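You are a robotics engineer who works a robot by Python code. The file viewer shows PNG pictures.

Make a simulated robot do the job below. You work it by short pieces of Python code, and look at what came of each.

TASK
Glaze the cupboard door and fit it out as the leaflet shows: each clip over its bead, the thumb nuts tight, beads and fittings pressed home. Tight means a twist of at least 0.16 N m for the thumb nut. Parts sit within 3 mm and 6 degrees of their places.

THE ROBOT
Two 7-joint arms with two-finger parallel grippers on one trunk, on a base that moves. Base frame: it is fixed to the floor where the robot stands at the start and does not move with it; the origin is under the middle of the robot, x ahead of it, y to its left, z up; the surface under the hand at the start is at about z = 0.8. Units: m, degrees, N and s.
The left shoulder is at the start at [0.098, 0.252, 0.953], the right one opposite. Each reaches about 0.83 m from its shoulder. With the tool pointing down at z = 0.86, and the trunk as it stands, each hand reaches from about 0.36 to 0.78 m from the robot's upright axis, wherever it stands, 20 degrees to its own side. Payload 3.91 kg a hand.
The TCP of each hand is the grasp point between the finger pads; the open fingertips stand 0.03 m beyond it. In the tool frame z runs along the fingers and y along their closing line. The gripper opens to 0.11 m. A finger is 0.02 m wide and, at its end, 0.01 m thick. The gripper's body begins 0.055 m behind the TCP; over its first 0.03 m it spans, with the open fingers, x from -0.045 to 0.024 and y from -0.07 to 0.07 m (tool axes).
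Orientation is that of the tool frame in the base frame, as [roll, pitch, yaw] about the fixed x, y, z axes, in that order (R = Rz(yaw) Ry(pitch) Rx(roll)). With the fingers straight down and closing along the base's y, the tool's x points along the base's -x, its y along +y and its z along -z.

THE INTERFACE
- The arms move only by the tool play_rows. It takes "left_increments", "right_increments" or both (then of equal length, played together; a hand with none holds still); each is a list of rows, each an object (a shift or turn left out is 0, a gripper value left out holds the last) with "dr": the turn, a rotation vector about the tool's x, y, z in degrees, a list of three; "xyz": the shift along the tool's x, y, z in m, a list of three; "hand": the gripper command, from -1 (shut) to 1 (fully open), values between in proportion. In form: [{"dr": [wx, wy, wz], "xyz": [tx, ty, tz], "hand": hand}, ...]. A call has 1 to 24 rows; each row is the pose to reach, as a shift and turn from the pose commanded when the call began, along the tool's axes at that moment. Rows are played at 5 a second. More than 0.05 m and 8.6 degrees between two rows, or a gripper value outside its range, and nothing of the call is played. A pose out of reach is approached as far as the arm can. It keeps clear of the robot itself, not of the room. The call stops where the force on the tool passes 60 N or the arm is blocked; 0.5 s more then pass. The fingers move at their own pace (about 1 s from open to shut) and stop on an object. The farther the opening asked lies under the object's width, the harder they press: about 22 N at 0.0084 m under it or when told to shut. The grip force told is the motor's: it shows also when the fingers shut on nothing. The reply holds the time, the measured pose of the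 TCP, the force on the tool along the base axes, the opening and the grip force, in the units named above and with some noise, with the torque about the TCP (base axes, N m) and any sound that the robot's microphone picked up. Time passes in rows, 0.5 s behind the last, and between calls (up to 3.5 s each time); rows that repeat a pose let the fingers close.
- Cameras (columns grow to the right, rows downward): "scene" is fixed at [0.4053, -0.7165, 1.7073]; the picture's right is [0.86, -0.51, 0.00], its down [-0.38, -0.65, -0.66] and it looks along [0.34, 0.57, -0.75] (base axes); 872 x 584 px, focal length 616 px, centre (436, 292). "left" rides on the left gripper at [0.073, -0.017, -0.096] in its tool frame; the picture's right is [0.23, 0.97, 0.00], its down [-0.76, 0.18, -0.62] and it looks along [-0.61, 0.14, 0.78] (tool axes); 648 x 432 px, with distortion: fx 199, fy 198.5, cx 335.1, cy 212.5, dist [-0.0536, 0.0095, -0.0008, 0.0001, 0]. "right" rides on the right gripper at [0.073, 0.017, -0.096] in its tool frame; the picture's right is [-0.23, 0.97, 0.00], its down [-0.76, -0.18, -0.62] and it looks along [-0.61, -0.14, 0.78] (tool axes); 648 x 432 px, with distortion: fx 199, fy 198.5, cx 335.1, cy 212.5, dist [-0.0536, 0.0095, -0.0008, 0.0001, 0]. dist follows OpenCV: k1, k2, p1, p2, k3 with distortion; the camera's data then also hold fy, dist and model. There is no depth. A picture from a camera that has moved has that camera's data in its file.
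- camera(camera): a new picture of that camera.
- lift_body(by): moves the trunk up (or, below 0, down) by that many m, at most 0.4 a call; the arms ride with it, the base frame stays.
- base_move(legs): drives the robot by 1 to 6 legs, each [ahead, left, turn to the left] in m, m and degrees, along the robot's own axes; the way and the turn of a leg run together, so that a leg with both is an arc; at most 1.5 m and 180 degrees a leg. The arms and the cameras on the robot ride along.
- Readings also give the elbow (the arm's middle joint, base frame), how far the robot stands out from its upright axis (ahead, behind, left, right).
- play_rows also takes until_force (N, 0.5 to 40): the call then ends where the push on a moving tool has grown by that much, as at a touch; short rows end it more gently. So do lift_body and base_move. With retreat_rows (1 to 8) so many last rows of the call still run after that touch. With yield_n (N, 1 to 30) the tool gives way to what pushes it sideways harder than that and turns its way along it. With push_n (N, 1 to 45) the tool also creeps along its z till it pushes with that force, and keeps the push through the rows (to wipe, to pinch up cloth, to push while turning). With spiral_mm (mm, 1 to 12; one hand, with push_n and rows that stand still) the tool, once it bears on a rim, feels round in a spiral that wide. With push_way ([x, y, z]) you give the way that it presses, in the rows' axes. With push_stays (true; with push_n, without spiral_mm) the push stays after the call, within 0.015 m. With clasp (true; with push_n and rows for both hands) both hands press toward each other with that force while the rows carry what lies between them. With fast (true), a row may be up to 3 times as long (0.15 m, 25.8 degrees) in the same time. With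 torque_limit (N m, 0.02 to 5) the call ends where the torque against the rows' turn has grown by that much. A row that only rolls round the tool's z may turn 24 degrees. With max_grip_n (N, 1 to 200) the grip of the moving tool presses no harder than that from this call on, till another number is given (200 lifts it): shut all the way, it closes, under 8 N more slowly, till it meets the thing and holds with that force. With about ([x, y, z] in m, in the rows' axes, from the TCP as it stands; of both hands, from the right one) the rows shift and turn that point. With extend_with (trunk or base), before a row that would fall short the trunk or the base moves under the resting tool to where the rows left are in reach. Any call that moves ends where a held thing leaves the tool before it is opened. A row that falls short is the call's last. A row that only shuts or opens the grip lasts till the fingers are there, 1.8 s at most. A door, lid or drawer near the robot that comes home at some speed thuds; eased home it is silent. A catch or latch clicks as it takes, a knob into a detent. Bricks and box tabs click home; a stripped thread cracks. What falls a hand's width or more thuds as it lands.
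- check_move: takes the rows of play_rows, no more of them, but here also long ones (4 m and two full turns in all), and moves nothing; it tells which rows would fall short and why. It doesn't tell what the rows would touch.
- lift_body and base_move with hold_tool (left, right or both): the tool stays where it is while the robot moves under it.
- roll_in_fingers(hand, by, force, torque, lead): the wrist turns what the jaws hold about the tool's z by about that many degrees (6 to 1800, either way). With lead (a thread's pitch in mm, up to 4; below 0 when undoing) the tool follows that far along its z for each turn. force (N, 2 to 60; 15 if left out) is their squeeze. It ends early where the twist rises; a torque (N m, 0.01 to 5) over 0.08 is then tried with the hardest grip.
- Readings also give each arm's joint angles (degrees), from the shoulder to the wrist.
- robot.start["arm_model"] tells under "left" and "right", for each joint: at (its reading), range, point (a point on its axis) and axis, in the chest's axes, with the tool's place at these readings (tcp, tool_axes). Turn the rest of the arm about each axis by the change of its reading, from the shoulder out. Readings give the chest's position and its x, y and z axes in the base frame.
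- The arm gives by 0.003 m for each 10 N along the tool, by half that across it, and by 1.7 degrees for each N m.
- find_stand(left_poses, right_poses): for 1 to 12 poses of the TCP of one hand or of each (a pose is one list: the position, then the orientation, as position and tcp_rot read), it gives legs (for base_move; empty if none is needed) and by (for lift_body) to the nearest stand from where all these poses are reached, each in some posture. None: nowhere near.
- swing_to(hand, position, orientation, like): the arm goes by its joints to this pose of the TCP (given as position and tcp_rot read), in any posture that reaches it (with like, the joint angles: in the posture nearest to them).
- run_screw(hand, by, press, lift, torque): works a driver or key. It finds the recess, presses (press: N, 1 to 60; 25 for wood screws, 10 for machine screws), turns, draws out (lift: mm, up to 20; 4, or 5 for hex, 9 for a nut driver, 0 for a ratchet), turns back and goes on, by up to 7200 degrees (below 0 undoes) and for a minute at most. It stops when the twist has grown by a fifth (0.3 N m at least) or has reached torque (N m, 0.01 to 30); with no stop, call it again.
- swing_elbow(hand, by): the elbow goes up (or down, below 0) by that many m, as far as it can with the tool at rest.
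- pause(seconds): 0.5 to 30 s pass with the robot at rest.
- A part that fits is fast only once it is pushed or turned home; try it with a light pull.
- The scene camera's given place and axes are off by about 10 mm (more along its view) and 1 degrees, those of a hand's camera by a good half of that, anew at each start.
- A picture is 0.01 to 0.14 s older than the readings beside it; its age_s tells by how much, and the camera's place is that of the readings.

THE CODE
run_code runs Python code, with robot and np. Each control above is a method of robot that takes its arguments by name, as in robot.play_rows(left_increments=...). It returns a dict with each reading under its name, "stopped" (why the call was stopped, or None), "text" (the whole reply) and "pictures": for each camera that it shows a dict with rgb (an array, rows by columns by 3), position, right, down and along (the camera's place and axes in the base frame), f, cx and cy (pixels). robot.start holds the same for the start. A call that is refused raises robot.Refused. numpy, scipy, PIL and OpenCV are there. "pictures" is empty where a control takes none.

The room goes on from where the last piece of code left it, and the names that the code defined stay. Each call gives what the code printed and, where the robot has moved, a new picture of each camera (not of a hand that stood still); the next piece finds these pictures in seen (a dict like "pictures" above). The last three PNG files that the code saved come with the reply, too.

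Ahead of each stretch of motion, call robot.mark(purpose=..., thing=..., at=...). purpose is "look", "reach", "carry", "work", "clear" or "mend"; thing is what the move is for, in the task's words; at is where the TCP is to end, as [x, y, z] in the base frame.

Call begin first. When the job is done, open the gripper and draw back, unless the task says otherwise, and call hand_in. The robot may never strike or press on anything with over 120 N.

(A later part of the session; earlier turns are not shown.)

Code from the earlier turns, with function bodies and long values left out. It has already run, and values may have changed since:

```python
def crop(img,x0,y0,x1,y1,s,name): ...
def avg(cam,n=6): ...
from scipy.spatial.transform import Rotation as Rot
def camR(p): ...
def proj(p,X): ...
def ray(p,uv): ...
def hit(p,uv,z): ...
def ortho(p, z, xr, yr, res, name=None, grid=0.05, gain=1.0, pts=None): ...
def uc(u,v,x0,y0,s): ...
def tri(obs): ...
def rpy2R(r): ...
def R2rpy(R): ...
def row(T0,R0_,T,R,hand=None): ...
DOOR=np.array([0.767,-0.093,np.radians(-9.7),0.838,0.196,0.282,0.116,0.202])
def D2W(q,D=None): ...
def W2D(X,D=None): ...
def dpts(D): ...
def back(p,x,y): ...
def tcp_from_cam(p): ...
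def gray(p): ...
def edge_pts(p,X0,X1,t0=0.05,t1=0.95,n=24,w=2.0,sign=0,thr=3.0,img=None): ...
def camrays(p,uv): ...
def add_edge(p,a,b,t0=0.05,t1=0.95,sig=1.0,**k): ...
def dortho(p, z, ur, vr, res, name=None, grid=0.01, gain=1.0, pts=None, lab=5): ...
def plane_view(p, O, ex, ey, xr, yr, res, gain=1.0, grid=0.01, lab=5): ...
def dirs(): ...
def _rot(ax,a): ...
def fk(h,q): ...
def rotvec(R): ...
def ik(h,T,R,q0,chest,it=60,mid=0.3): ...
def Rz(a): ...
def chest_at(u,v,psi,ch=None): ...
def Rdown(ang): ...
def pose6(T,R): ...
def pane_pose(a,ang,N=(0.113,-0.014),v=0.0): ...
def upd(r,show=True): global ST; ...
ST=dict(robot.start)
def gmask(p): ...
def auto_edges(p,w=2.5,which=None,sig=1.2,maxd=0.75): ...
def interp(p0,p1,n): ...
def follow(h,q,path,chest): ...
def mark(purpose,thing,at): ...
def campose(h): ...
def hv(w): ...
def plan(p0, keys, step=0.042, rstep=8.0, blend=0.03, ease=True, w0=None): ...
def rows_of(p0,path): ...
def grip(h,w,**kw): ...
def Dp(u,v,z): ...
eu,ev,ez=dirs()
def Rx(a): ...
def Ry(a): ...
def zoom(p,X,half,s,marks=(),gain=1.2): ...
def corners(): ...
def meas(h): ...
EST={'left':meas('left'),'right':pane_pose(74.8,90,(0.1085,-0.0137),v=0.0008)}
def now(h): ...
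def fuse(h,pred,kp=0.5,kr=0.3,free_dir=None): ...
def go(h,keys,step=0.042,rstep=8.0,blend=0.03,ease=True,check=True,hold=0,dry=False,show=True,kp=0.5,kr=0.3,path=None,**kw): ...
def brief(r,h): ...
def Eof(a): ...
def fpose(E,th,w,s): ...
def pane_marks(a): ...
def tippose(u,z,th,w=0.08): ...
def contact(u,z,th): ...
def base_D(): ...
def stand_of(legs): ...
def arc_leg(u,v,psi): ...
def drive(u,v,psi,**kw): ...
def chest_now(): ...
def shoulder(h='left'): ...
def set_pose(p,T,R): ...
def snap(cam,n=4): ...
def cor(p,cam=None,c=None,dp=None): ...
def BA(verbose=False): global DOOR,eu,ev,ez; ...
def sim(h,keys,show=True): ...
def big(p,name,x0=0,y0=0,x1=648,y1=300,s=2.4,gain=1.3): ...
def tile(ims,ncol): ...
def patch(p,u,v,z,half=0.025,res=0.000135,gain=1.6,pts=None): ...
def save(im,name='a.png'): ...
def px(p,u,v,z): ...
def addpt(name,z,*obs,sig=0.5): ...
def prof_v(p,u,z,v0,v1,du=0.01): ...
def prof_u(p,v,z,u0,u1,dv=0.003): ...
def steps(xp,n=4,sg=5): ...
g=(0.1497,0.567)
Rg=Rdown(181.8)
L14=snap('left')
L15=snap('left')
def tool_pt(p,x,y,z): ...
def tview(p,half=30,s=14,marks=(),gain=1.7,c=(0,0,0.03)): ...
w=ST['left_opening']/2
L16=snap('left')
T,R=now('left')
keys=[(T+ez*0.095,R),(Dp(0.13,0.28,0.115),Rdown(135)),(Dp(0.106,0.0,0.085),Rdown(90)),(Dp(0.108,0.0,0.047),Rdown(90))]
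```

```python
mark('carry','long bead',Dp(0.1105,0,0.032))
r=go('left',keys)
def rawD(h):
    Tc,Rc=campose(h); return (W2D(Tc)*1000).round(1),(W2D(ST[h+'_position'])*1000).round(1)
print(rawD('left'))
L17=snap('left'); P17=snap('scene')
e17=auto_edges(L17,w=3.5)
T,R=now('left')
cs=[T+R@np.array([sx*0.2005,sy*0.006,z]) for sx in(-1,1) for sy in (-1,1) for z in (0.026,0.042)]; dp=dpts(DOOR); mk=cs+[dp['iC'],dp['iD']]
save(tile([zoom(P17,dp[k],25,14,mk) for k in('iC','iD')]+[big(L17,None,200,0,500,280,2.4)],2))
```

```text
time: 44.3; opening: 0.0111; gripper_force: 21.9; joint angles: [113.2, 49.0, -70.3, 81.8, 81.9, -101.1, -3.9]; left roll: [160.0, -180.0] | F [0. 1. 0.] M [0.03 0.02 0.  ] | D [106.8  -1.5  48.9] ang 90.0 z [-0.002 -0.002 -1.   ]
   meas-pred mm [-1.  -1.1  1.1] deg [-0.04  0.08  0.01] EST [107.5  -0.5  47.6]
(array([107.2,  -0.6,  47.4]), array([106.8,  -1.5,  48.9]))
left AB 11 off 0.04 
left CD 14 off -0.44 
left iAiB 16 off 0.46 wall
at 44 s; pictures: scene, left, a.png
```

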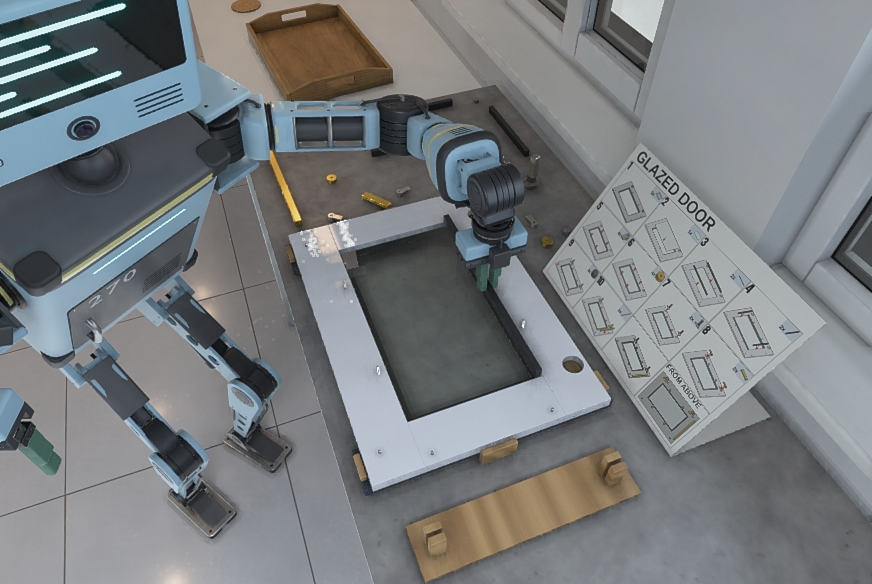

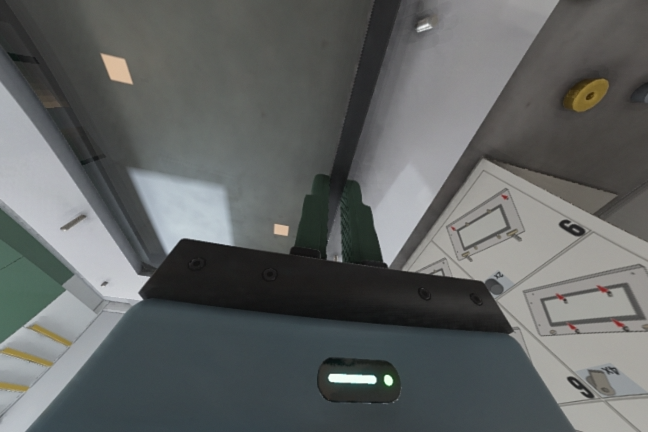

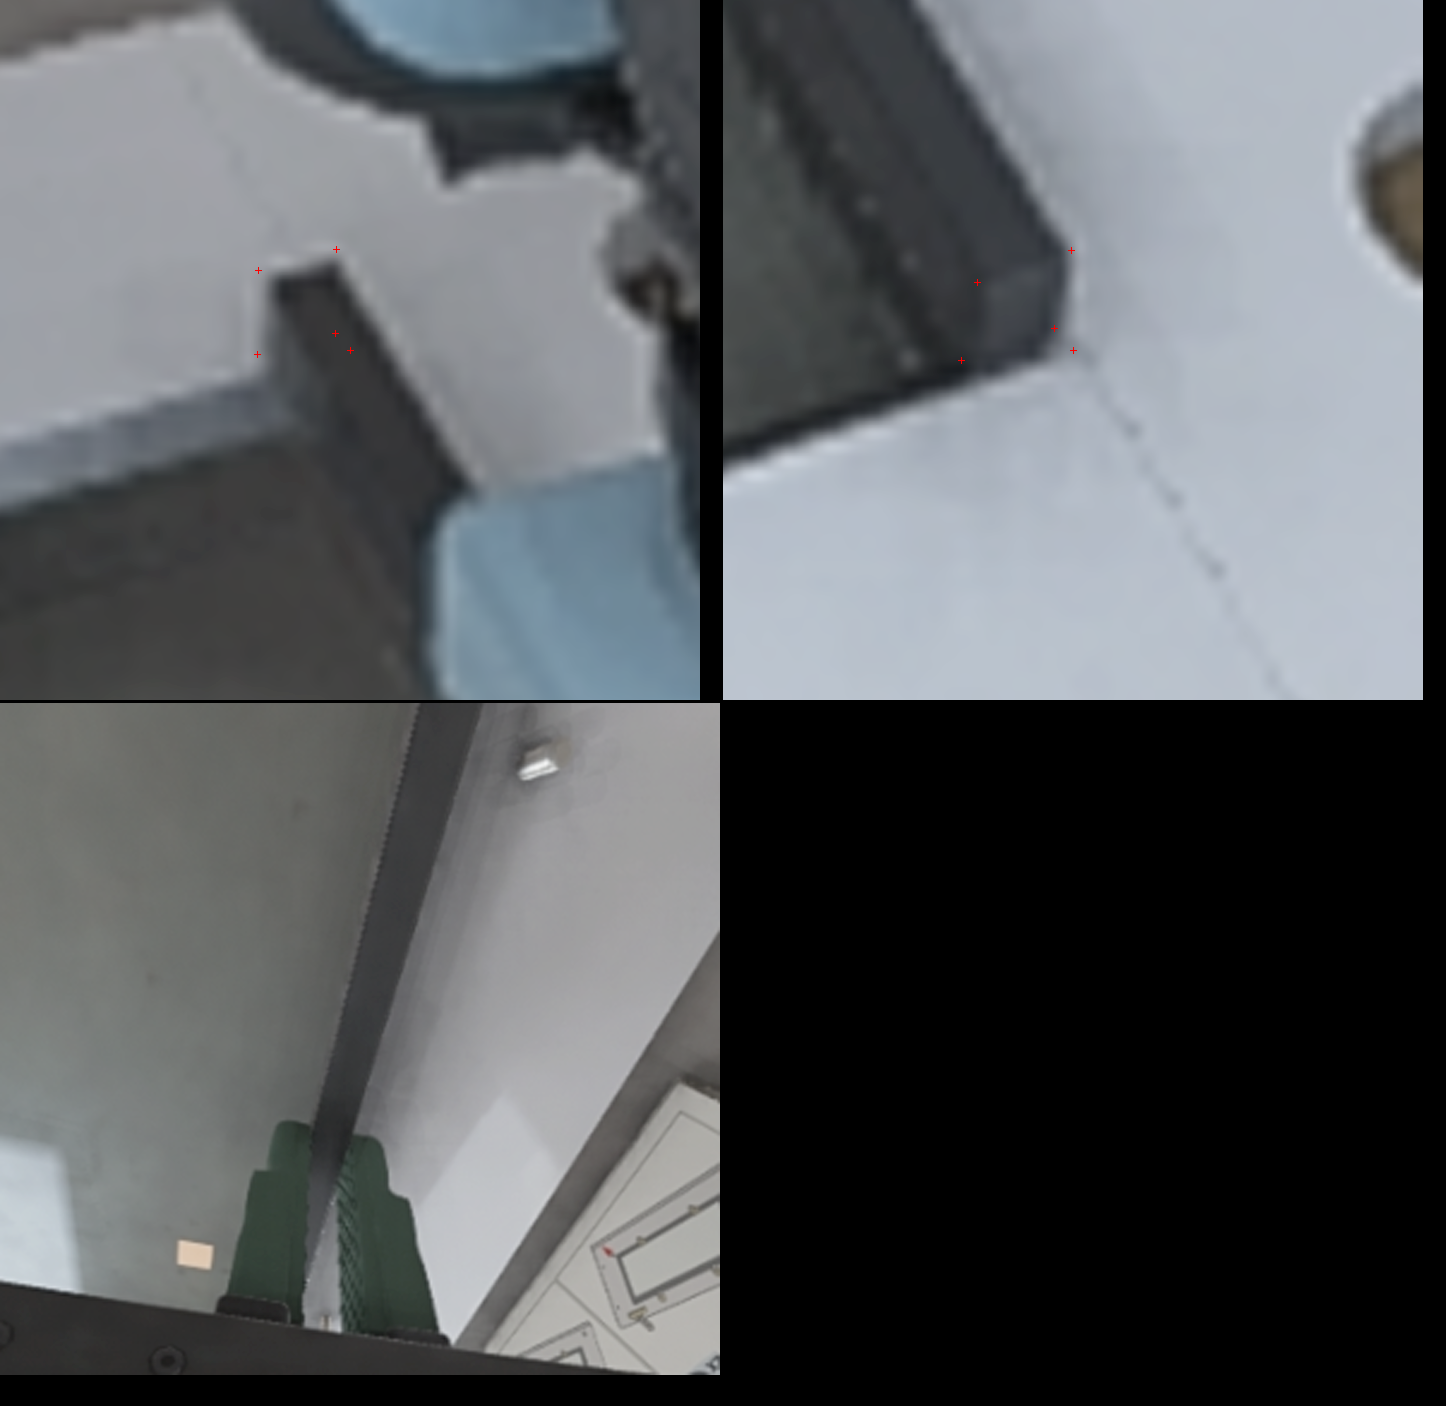

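```python
Rb=Rdown(90)
keys=[(Dp(0.1085,0.0004,0.041),Rb),(Dp(0.1092,0.0004,0.038),Rb),(Dp(0.1105,0.0004,0.035),Rb),(Dp(0.1107,0.0004,0.029),Rb)]
r=go('left',keys,step=0.003,blend=0,ease=False,until_force=3.0)
print(rawD('left'))
P18=snap('scene')
T,R=now('left')
cs=[T+R@np.array([sx*0.2005,sy*0.006,z]) for sx in(-1,1) for sy in (-1,1) for z in (0.026,)]; mk=cs+[dp['iC'],dp['iD']]
save(tile([zoom(P18,dp[k],25,14,mk) for k in('iC','iD')],2))
```

```text
time: 45.9; opening: 0.0111; gripper_force: 22.0; joint angles: [112.1, 49.4, -70.3, 82.1, 81.1, -99.8, -4.4]; left roll: [160.0, -180.0]; stopped in row 5 (left hand): the force on the tool changed by as much as was asked; the commanded pose now lies on the row's line, as far along as the tool got | F [-0.4  0.7  1.4] M [-0.18  0.04  0.02] | D [109.6  -0.3  38.8] ang 89.9 z [ 0.003 -0.009 -1.   ]
   meas-pred mm [ 0.9 -0.7  0.4] deg [-0.43 -0.23 -0.14] EST [109.8   0.1  38. ]
(array([111. ,  -0.2,  37.4]), array([109.6,  -0.3,  38.8]))
at 46 s; pictures: scene, left, a.png
```

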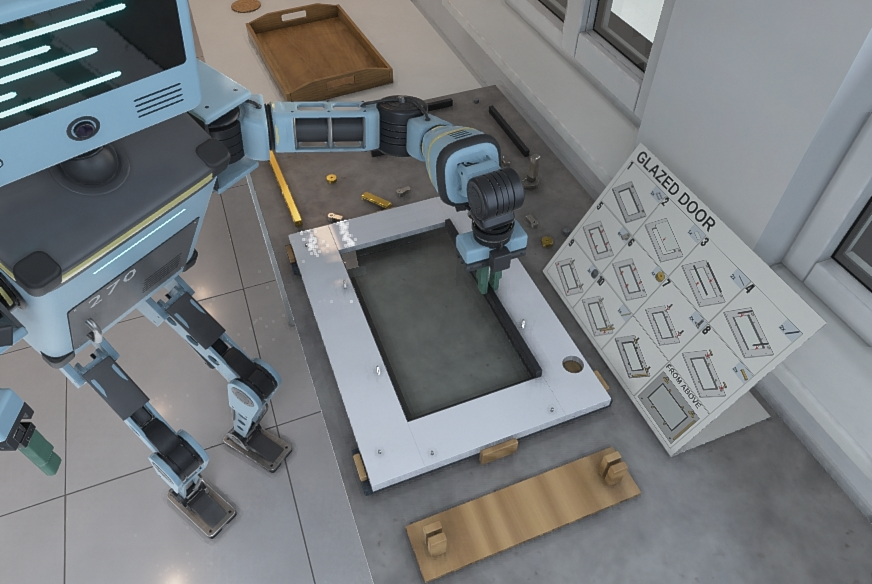

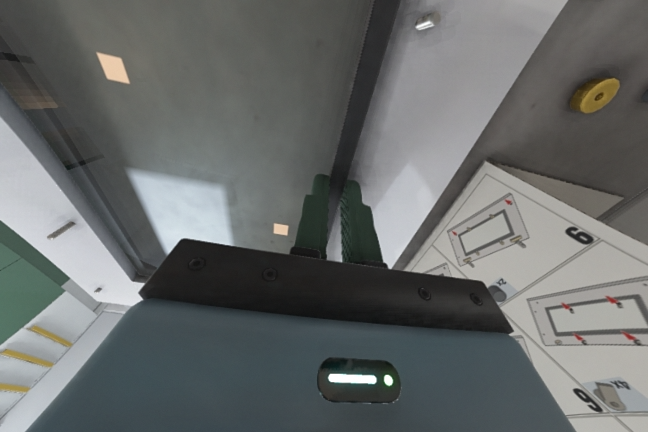

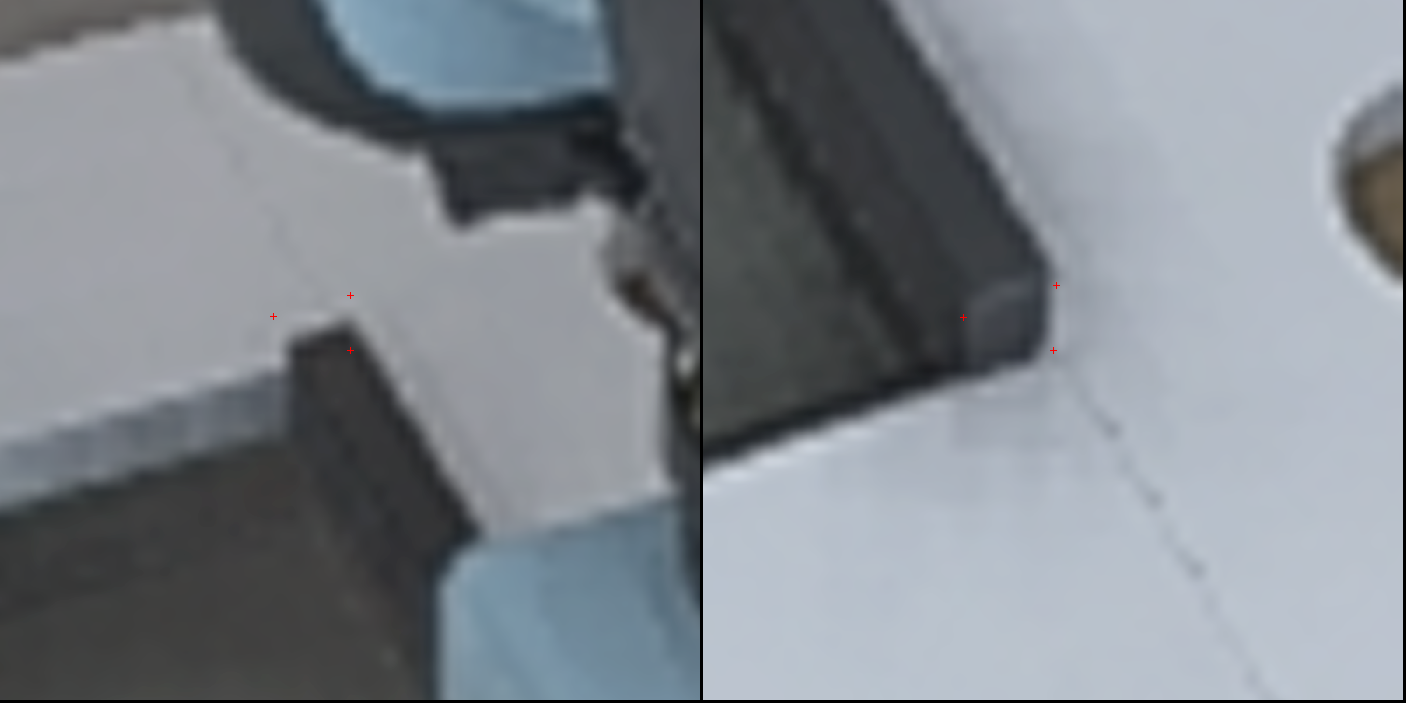

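```python
T,R=now('left')
r=go('left',[(T+ev*0.0013,R)],step=0.0007,ease=False,until_force=4.0,hold=2,kp=0.2,kr=0.0)
print(rawD('left'))
P18=snap('scene')
T,R=now('left')
cs=[T+R@np.array([sx*0.2005,sy*0.006,z]) for sx in(-1,1) for sy in (-1,1) for z in (0.026,)]; mk=cs+[dp['iC'],dp['iD']]
save(tile([zoom(P18,dp[k],25,14,mk) for k in('iC','iD')],2))
```

```text
time: 46.8; mean force: [0.01, -0.96, -0.83]; opening: 0.0111; gripper_force: 22.3; joint angles: [112.1, 49.5, -70.3, 82.1, 81.4, -100.3, -4.4]; left roll: [160.0, -180.0] | F [ 0.  -0.1 -1. ] M [-0.08  0.02 -0.03] | D [109.9   3.2  38.3] ang 89.8 z [-0.002  0.003 -1.   ]
   meas-pred mm [ 0.4  1.3 -0.1] deg [ 0.31  0.15 -0.12] EST [109.9   1.6  38. ]
(array([110.7,   2.2,  37.5]), array([109.9,   3.2,  38.3]))
at 47 s; pictures: scene, a.png
```

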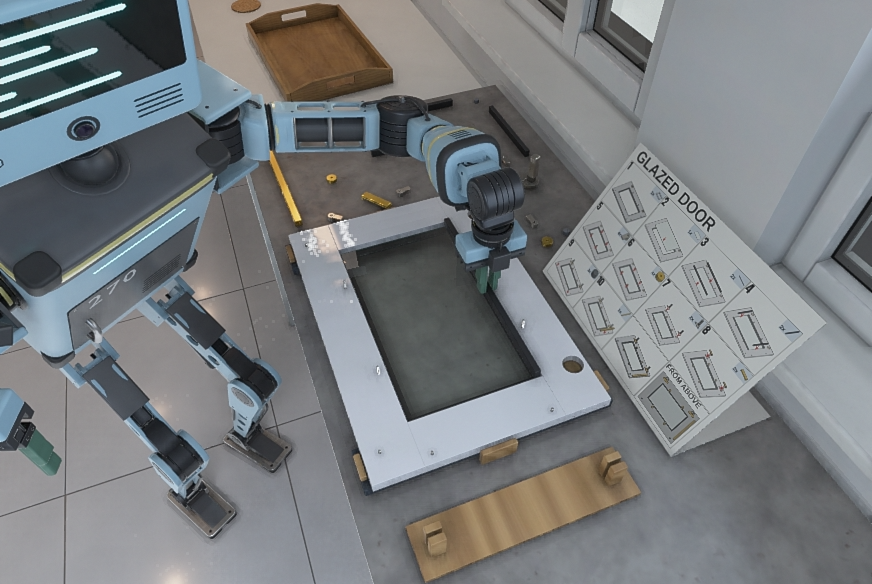

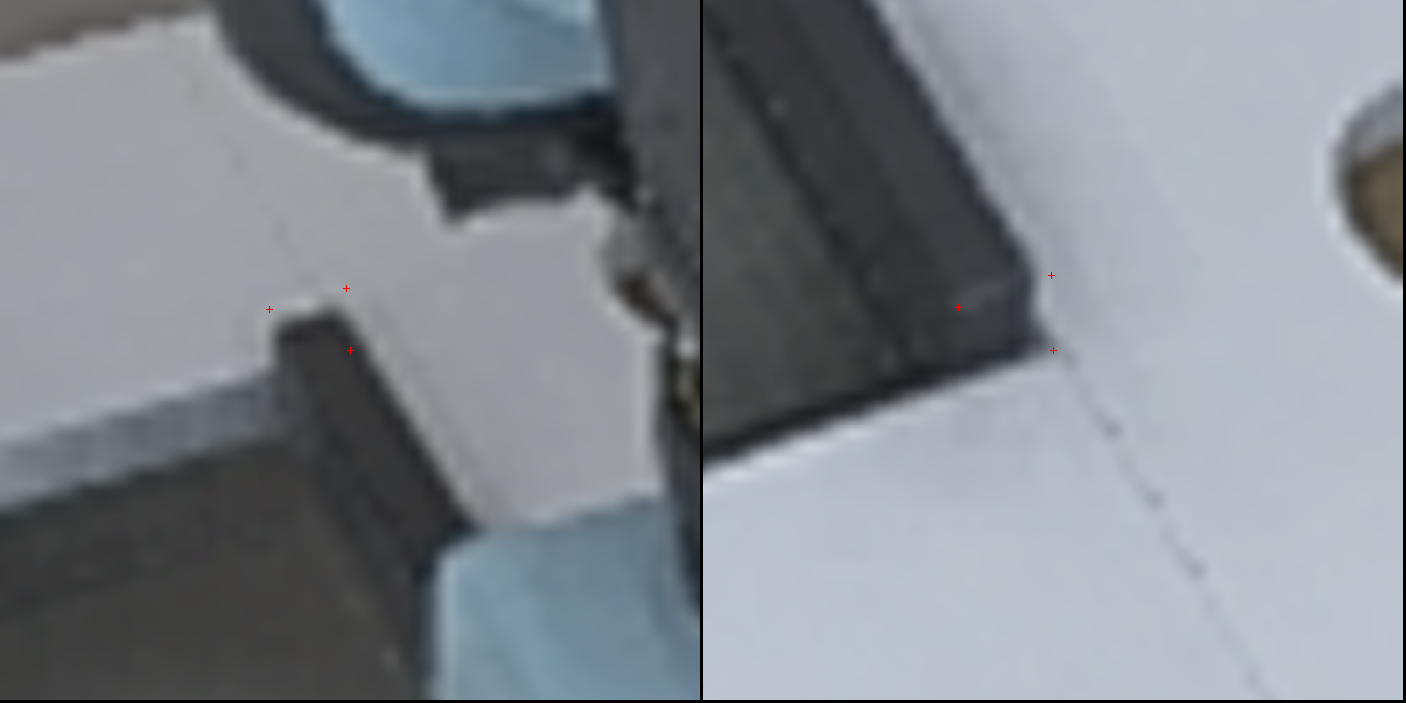

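```python
T,R=now('left')
r=go('left',[(T+eu*0.0012-ez*0.003-ev*0.0004,R),(T+eu*0.0012-ez*0.009-ev*0.0004,R)],step=0.002,blend=0,ease=False,until_force=5.0,kp=0.2,kr=0.0)
print(rawD('left'))
def beadview(half,ends,top=0.026):
    P=snap('scene'); T,R=now('left')
    cs=[T+R@np.array([sx*half,sy*0.006,top]) for sx in(-1,1) for sy in (-1,1)]; mk=cs+[dp[k] for k in ends]
    save(tile([zoom(P,dp[k],25,14,mk,gain=1.5) for k in ends],2)); return P
P19=beadview(0.2005,('iC','iD'))
```

```text
time: 48.4; opening: 0.0111; gripper_force: 22.2; joint angles: [111.8, 49.0, -70.5, 81.3, 80.9, -100.3, -4.7]; left roll: [160.0, -180.0]; heard: snap; stopped in row 5 (left hand): the force on the tool changed by as much as was asked; the commanded pose now lies on the row's line, as far along as the tool got | F [ 0.7 -1.6 -0.6] M [ 0.09 -0.   -0.03] | D [111.1   0.8  33.2] ang 89.9 z [ 0.     0.009 -1.   ]
   meas-pred mm [ 0.1 -0.7 -0.1] deg [ 0.71  0.09 -0.05] EST [111.1   1.1  33.1]
(array([111.3,   0.3,  33.1]), array([111.1,   0.8,  33.2]))
at 48 s; pictures: scene, left, a.png
```

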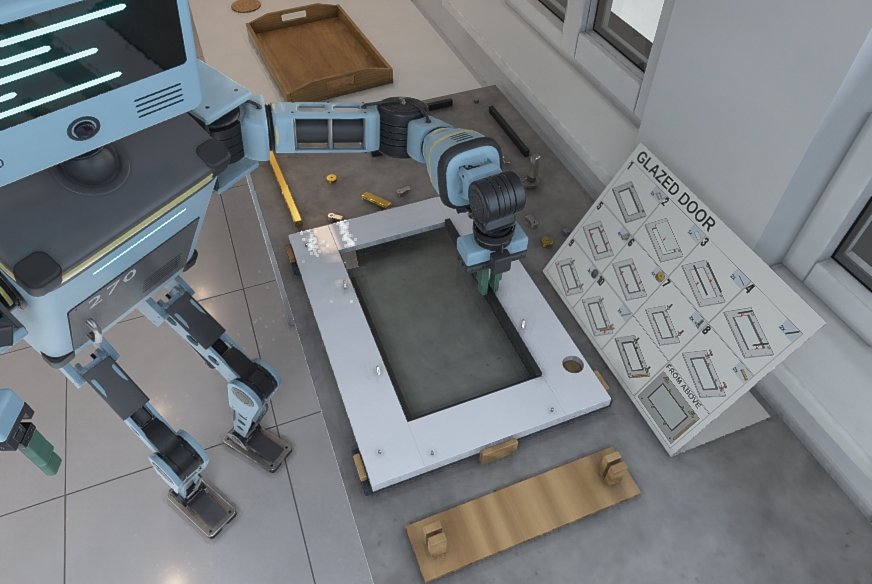

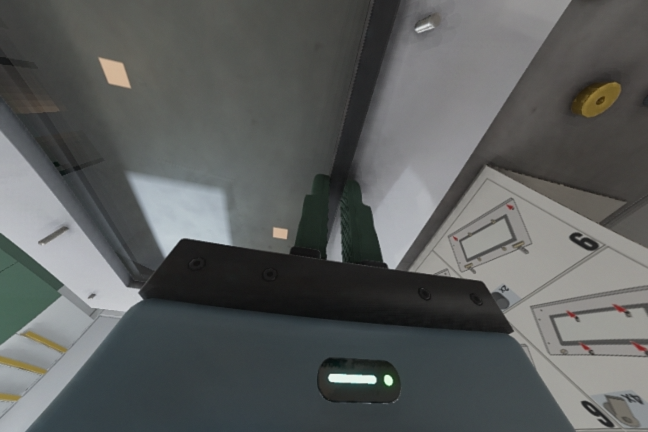

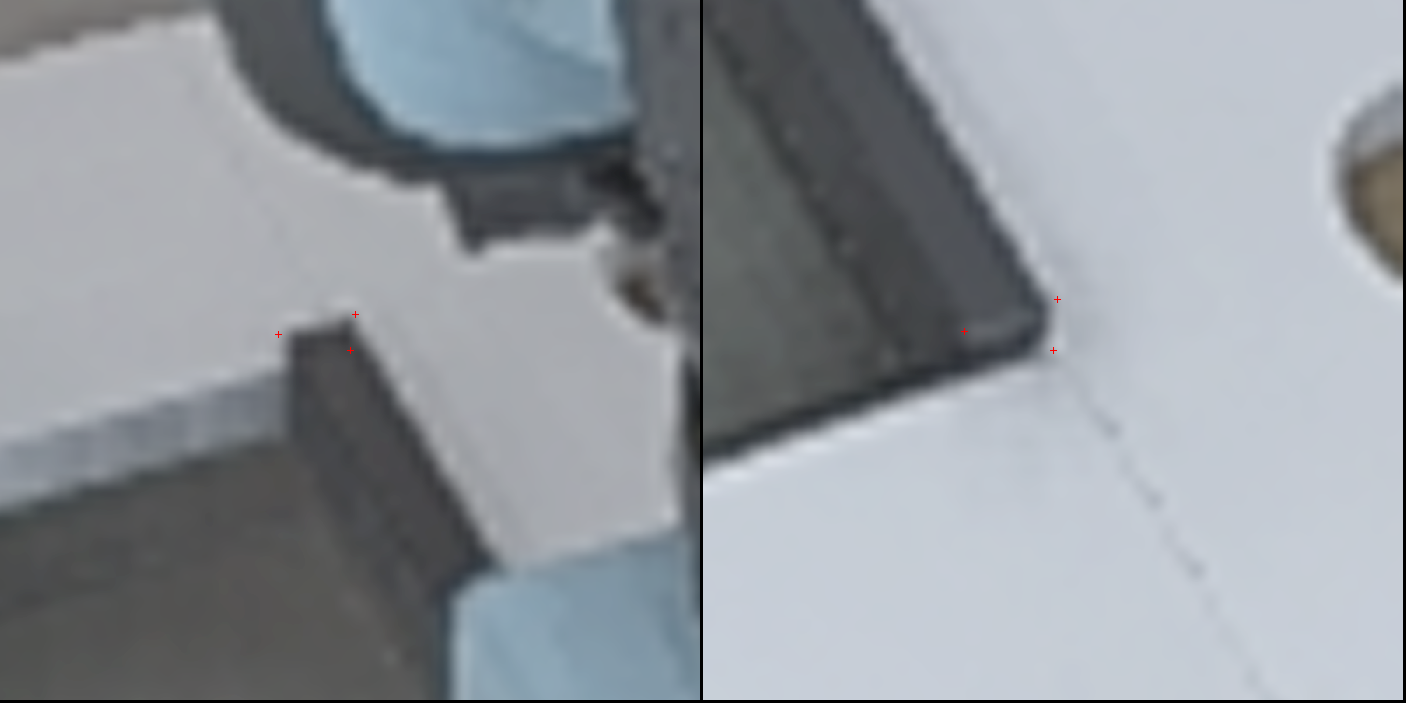

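```python
def touch(h,d,f,step=0.001,**kw):
    T,R=now(h); return go(h,[(T+d,R)],step=step,ease=False,until_force=f,kp=0.0,kr=0.0,**kw)
mark('work','long bead',now('left')[0])
r=touch('left',-ez*0.005,12.0)
r=touch('left',ez*0.005,4.0)
print(rawD('left'))
P19=beadview(0.2005,('iC','iD'))
```

```text
time: 49.6; opening: 0.0111; gripper_force: 21.7; joint angles: [111.6, 49.1, -70.3, 81.3, 80.9, -100.0, -4.9]; left roll: [160.0, -180.0] | F [ 0.7 -2.5  7.4] M [0.17 0.01 0.03] | D [111.1   1.   33.2] ang 89.8 z [ 0.     0.003 -1.   ]
   meas-pred mm [-0.3 -0.4  5.3] deg [ 0.37  0.09 -0.08] EST [111.1   1.1  28.1]
time: 50.9; opening: 0.0111; gripper_force: 22.0; joint angles: [111.6, 49.2, -70.2, 81.5, 81.0, -100.0, -4.8]; left roll: [160.0, -180.0] | F [-0.3 -2.2 -1.2] M [ 0.04 -0.03  0.08] | D [111.2   1.   33.2] ang 89.8 z [-0.002  0.002 -1.   ]
   meas-pred mm [-0.3 -0.3  0.4] deg [ 0.3   0.15 -0.09] EST [111.1   1.1  33.1]
(array([110.6,   0.5,  33.8]), array([111.2,   1. ,  33.2]))
at 51 s; pictures: scene, a.png
```

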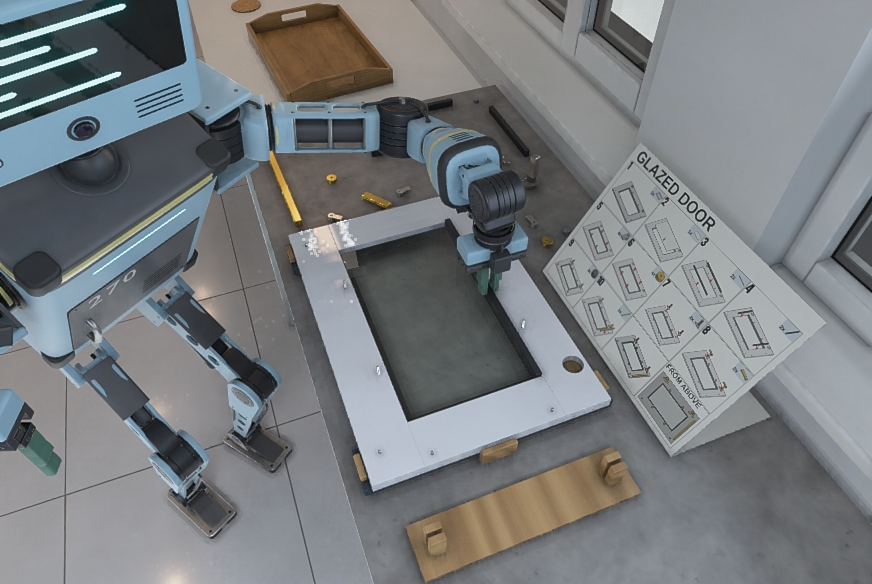

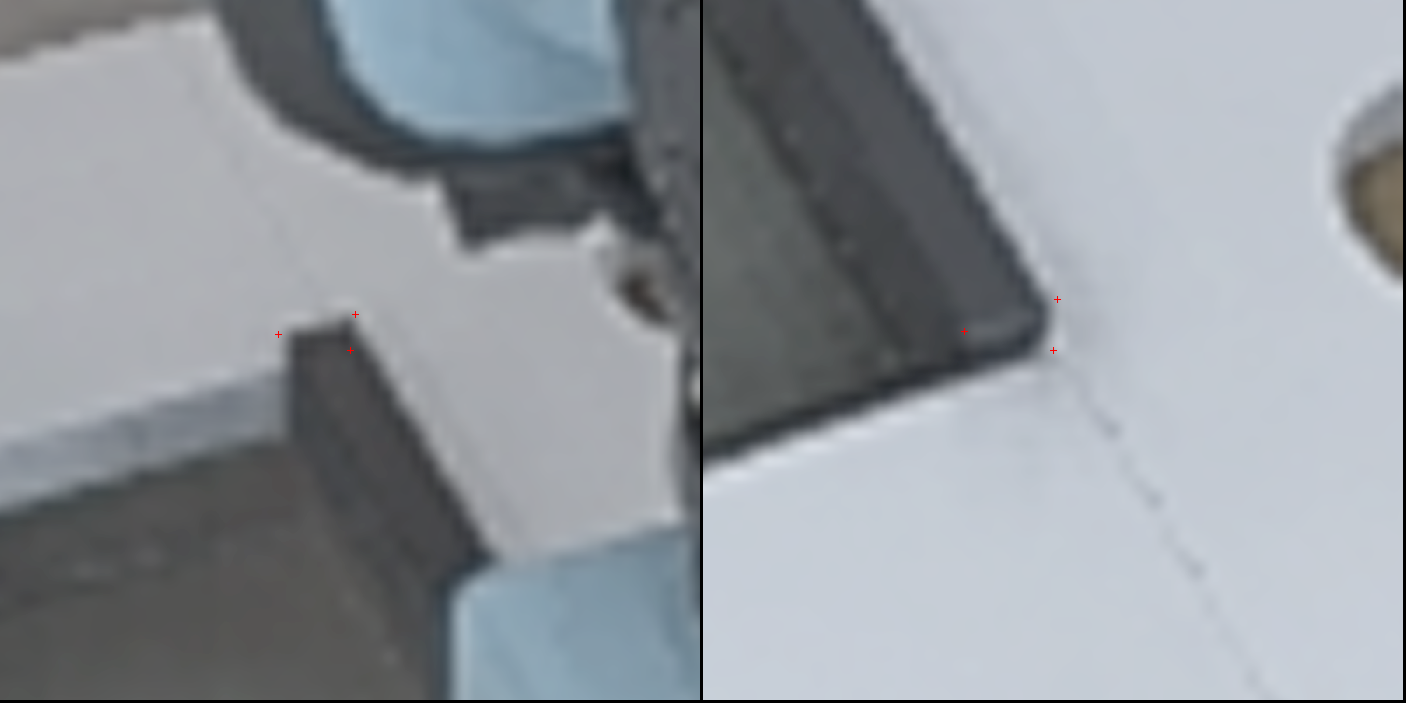

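```python
r=touch('left',ez*0.0025,5.0,hold=2)
print(rawD('left'))
```

```text
time: 52.1; mean force: [-0.84, -3.11, -5.11]; opening: 0.0111; gripper_force: 22.2; joint angles: [111.5, 49.3, -70.1, 81.6, 81.0, -100.1, -4.7]; left roll: [160.0, -180.0] | F [-0.6 -3.1 -4.9] M [-0.03 -0.1   0.02] | D [111.2   1.   33.2] ang 89.8 z [-0.002  0.002 -1.   ]
   meas-pred mm [-0.2 -0.3 -2.1] deg [ 0.29  0.16 -0.09] EST [111.1   1.1  35.6]
(array([110.6,   0.5,  33.8]), array([111.2,   1. ,  33.2]))
at 52 s; pictures: scene
```

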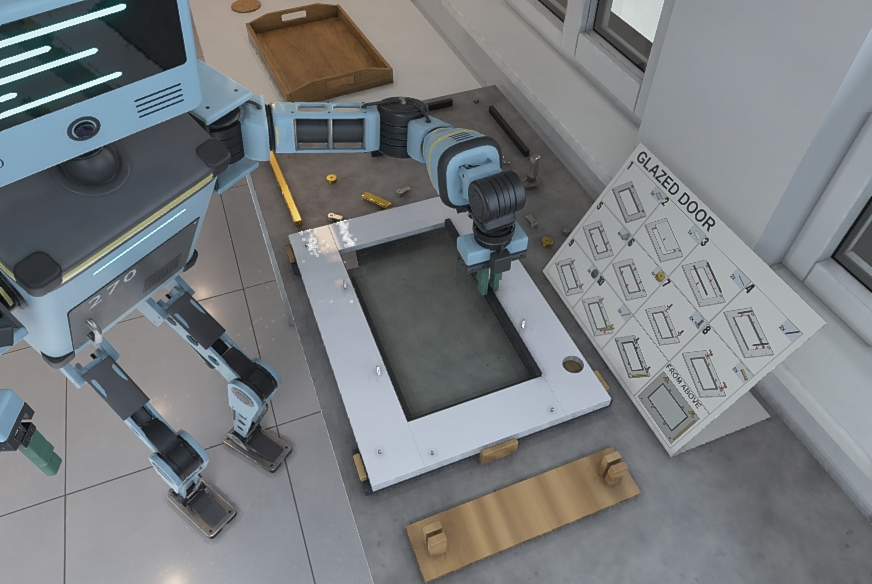

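```python
def release(h,w,thing,dz=0.05):
    T,R=now(h); mark('clear',thing,T+ez*dz); return grip(h,w)
release('left',0.024,'long bead')
T,R=now('left')
g=(0.1055,0.6526); Rg=Rdown(180.6)
mark('reach','long bead',Dp(*g,0.004))
keys=[(T+ez*0.06,R,0.028),(Dp(0.12,0.33,0.115),Rdown(138)),(Dp(g[0],g[1]-0.01,0.075),Rg),(Dp(*g,0.035),Rg),(Dp(*g,0.004),Rg)]
r=go('left',keys,blend=0.02,kp=0.4)
print(rawD('left'))
L20=snap('left'); print('SB1',steps(prof_v(L20,0.15,-0.0222,0.505,0.535,0.004)),'LB1',steps(prof_v(L20,0.07,-0.0222,0.635,0.67,0.004)))
P20=snap('scene'); T,R=now('left')
save(tile([zoom(P20,T-ez*0.02,25,14,[T+R@np.array([sx*0.01,-0.024,0.03]) for sx in (-1,1)],gain=1.5),big(L20,None,200,0,500,280,2.4,1.6)],2))
```

```text
time: 53.1; mean force: [-0.06, 0.14, 0.24]; opening: 0.024; gripper_force: 0.1; joint angles: [111.5, 49.2, -70.1, 81.4, 80.9, -100.1, -4.8]; left roll: [160.0, -180.0] | F [-0.8  0.4  0.8] M [0.02 0.   0.01] | D [111.2   1.   33.1] ang 89.8 z [-0.002  0.002 -1.   ]
time: 57.5; opening: 0.0283; gripper_force: 0.1; joint angles: [119.8, 138.3, -92.8, 95.1, 92.0, -84.9, 12.3]; left roll: [180.0, -160.0] | F [-0.5 -0.3 -0.2] M [-0.01 -0.    0.  ] | D [104.3 653.5   7.7] ang -179.3 z [ 0. -0. -1.]
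   meas-pred mm [-0.6  1.4  4.1] deg [-0.01  0.02  0.05] EST [105.3 653.2   5.7]
(array([105.6, 654.5,   8.6]), array([104.3, 653.5,   7.7]))
SB1 [(510.5, -1.8), (515.8, -17.3), (524.7, 2.8), (526.6, -13.9)] LB1 [(642.5, -4.1), (645.1, 8.0), (646.5, -5.2), (658.0, 5.8)]
at 58 s; pictures: scene, left, a.png
```

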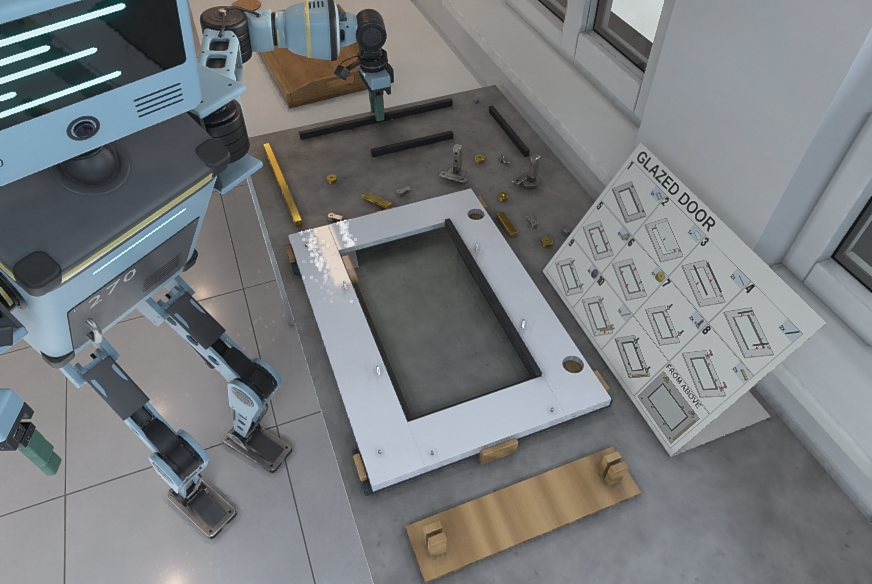

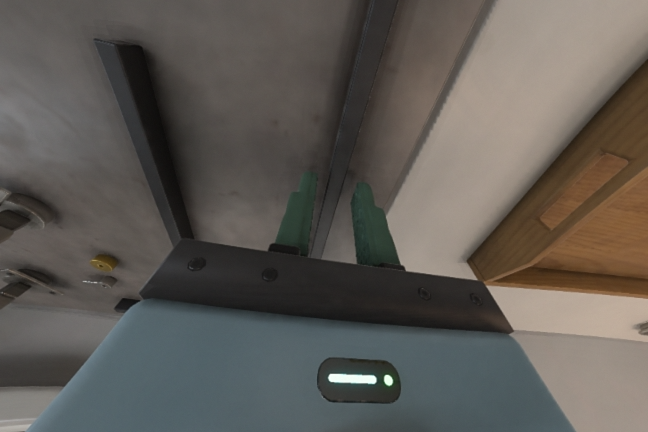

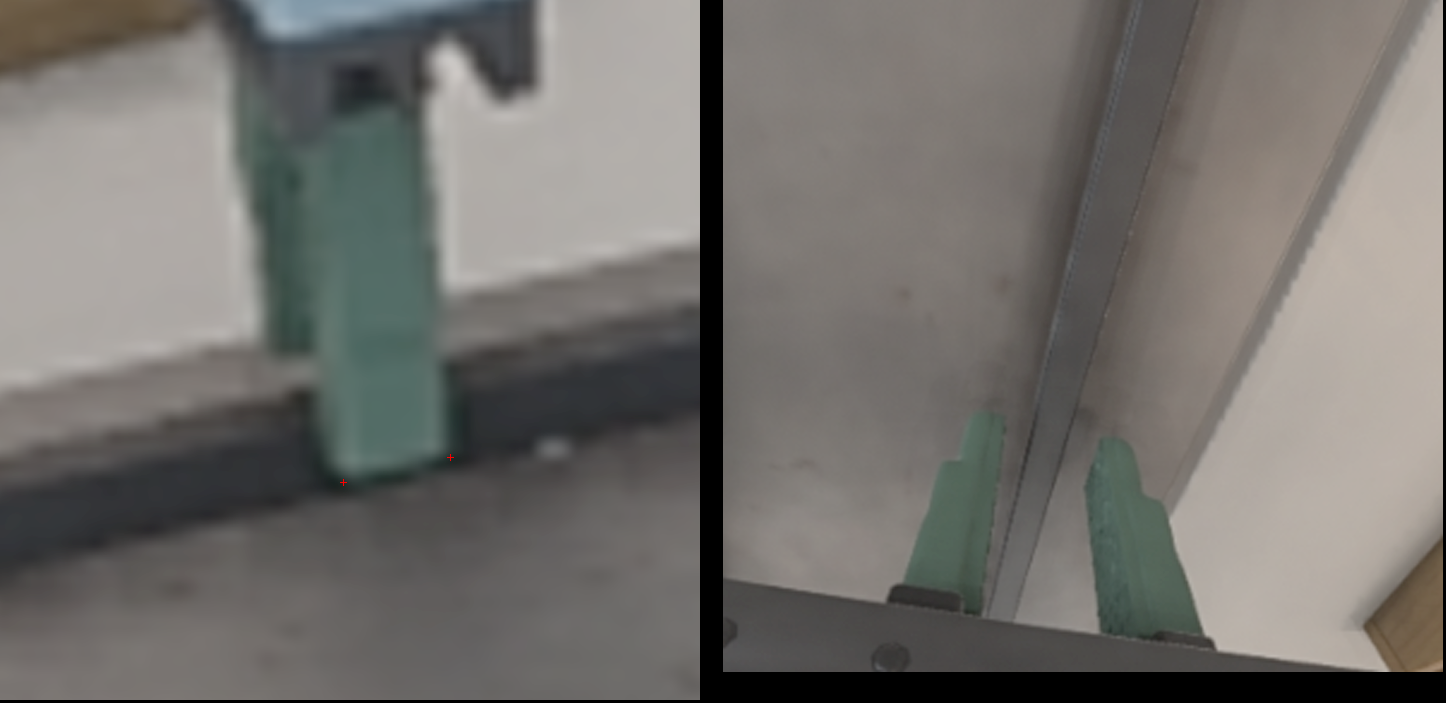

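```python
def fuse(h,pred,kp=0.5,kr=0.3,free_dir=None):
    Tm,Rm=meas(h); d=Tm-pred[0]
    if kp>0:
        B=np.array([eu,ev,ez]); dd=B@d; k=np.clip(kp+(np.abs(dd)-0.0008)/0.002*(1-kp),kp,0.92); T=pred[0]+B.T@(k*dd)
    else: T=pred[0].copy()
    if free_dir is not None: T=T+free_dir*((Tm-T)@free_dir)
    w=rotvec(Rm@pred[1].T); EST[h]=(T,Rot.from_rotvec(kr*w).as_matrix()@pred[1])
    return d,np.degrees(w)
EST['left']=(Dp(0.1051,0.6534,0.0077),EST['left'][1])
T=Dp(0.1055,0.6526,0.004)
r=go('left',[],path=[(T,Rg,0.022),(T,Rg,0.018),(T,Rg,0.0)],check=False)
print(rawD('left'))
L21=snap('left'); print('SB1',steps(prof_v(L21,0.15,-0.0222,0.505,0.535,0.004)),'LB1',steps(prof_v(L21,0.07,-0.0222,0.635,0.67,0.004)))
T,R=now('left')
keys=[(T+ez*0.095,R),(Dp(0.10,0.33,0.115),Rdown(138)),(Dp(-0.03,0.06,0.10),Rdown(98)),(Dp(-0.106,0.0,0.075),Rdown(90)),(Dp(-0.108,-0.0005,0.050),Rdown(90))]
go('left',keys,dry=True);
```

```text
time: 58.5; mean force: [-0.09, -0.18, -0.03]; opening: 0.0111; gripper_force: 21.9; joint angles: [119.9, 138.1, -93.4, 95.1, 91.7, -84.3, 12.5]; left roll: [180.0, -160.0] | F [0.8 0.1 0.4] M [ 0.03 -0.01 -0.04] | D [106.4 653.7   4.6] ang -179.3 z [ 0.002  0.    -1.   ]
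   meas-pred mm [0.9 0.5 0.1] deg [-0.   -0.07  0.05] EST [105.9 652.9   4. ]
(array([106.3, 652.6,   3.6]), array([106.4, 653.7,   4.6]))
SB1 [(509.8, -1.8), (514.7, -17.6), (523.8, 2.9), (525.7, -13.0)] LB1 [(643.1, -3.5), (645.7, 5.6), (647.2, -3.2), (658.7, 7.0)]
22 rows: every row is in reach
at 59 s; pictures: scene, left
```

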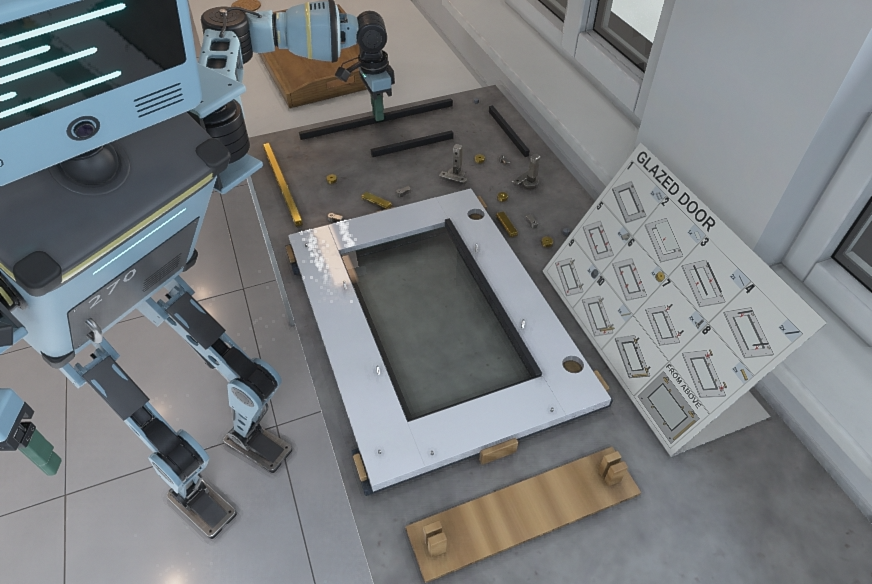

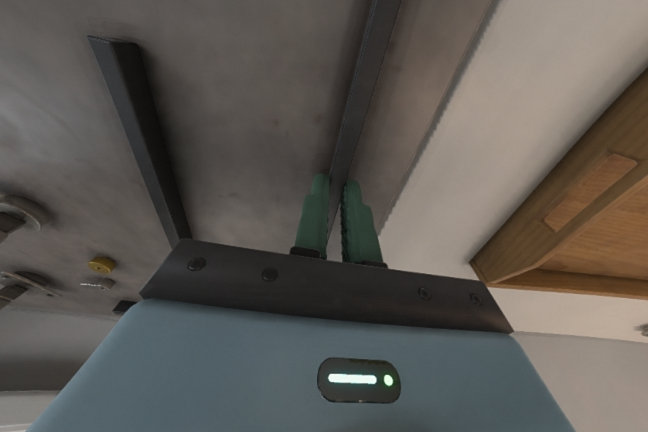

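```python
Rt=_rot(eu,-np.radians(0.8))@Rdown(90)
keys[-1]=(Dp(-0.108,-0.0008,0.049),Rt)
mark('carry','long bead',Dp(-0.1105,0,0.033))
r=go('left',keys,kp=0.5)
print(rawD('left'))
L22=snap('left'); e22=auto_edges(L22,w=3.5)
P22=beadview(0.2005,('iB','iA'))
save(big(L22,None,100,0,600,280,2.8),'b.png')
```

```text
time: 63.4; opening: 0.0111; gripper_force: 22.0; joint angles: [115.4, 42.6, -77.1, 115.0, 88.0, -98.9, 36.6]; left roll: [200.0, -130.0] | F [-0.4  0.7 -1.4] M [0.02 0.01 0.01] | D [-108.9   -2.3   44.9] ang 89.9 z [-0.002 -0.009 -1.   ]
   meas-pred mm [-0.5 -0.9 -3.8] deg [ 0.32  0.07 -0.07] EST [-108.3   -1.3   45.5]
(array([-108.2,   -1.1,   45.6]), array([-108.9,   -2.3,   44.9]))
left AB 9 off 2.38 
left CD 11 off -1.2 
left iAiB 9 off 2.11 
left iCiD 11 off -2.98 wall
at 63 s; pictures: scene, left, a.png, b.png
```

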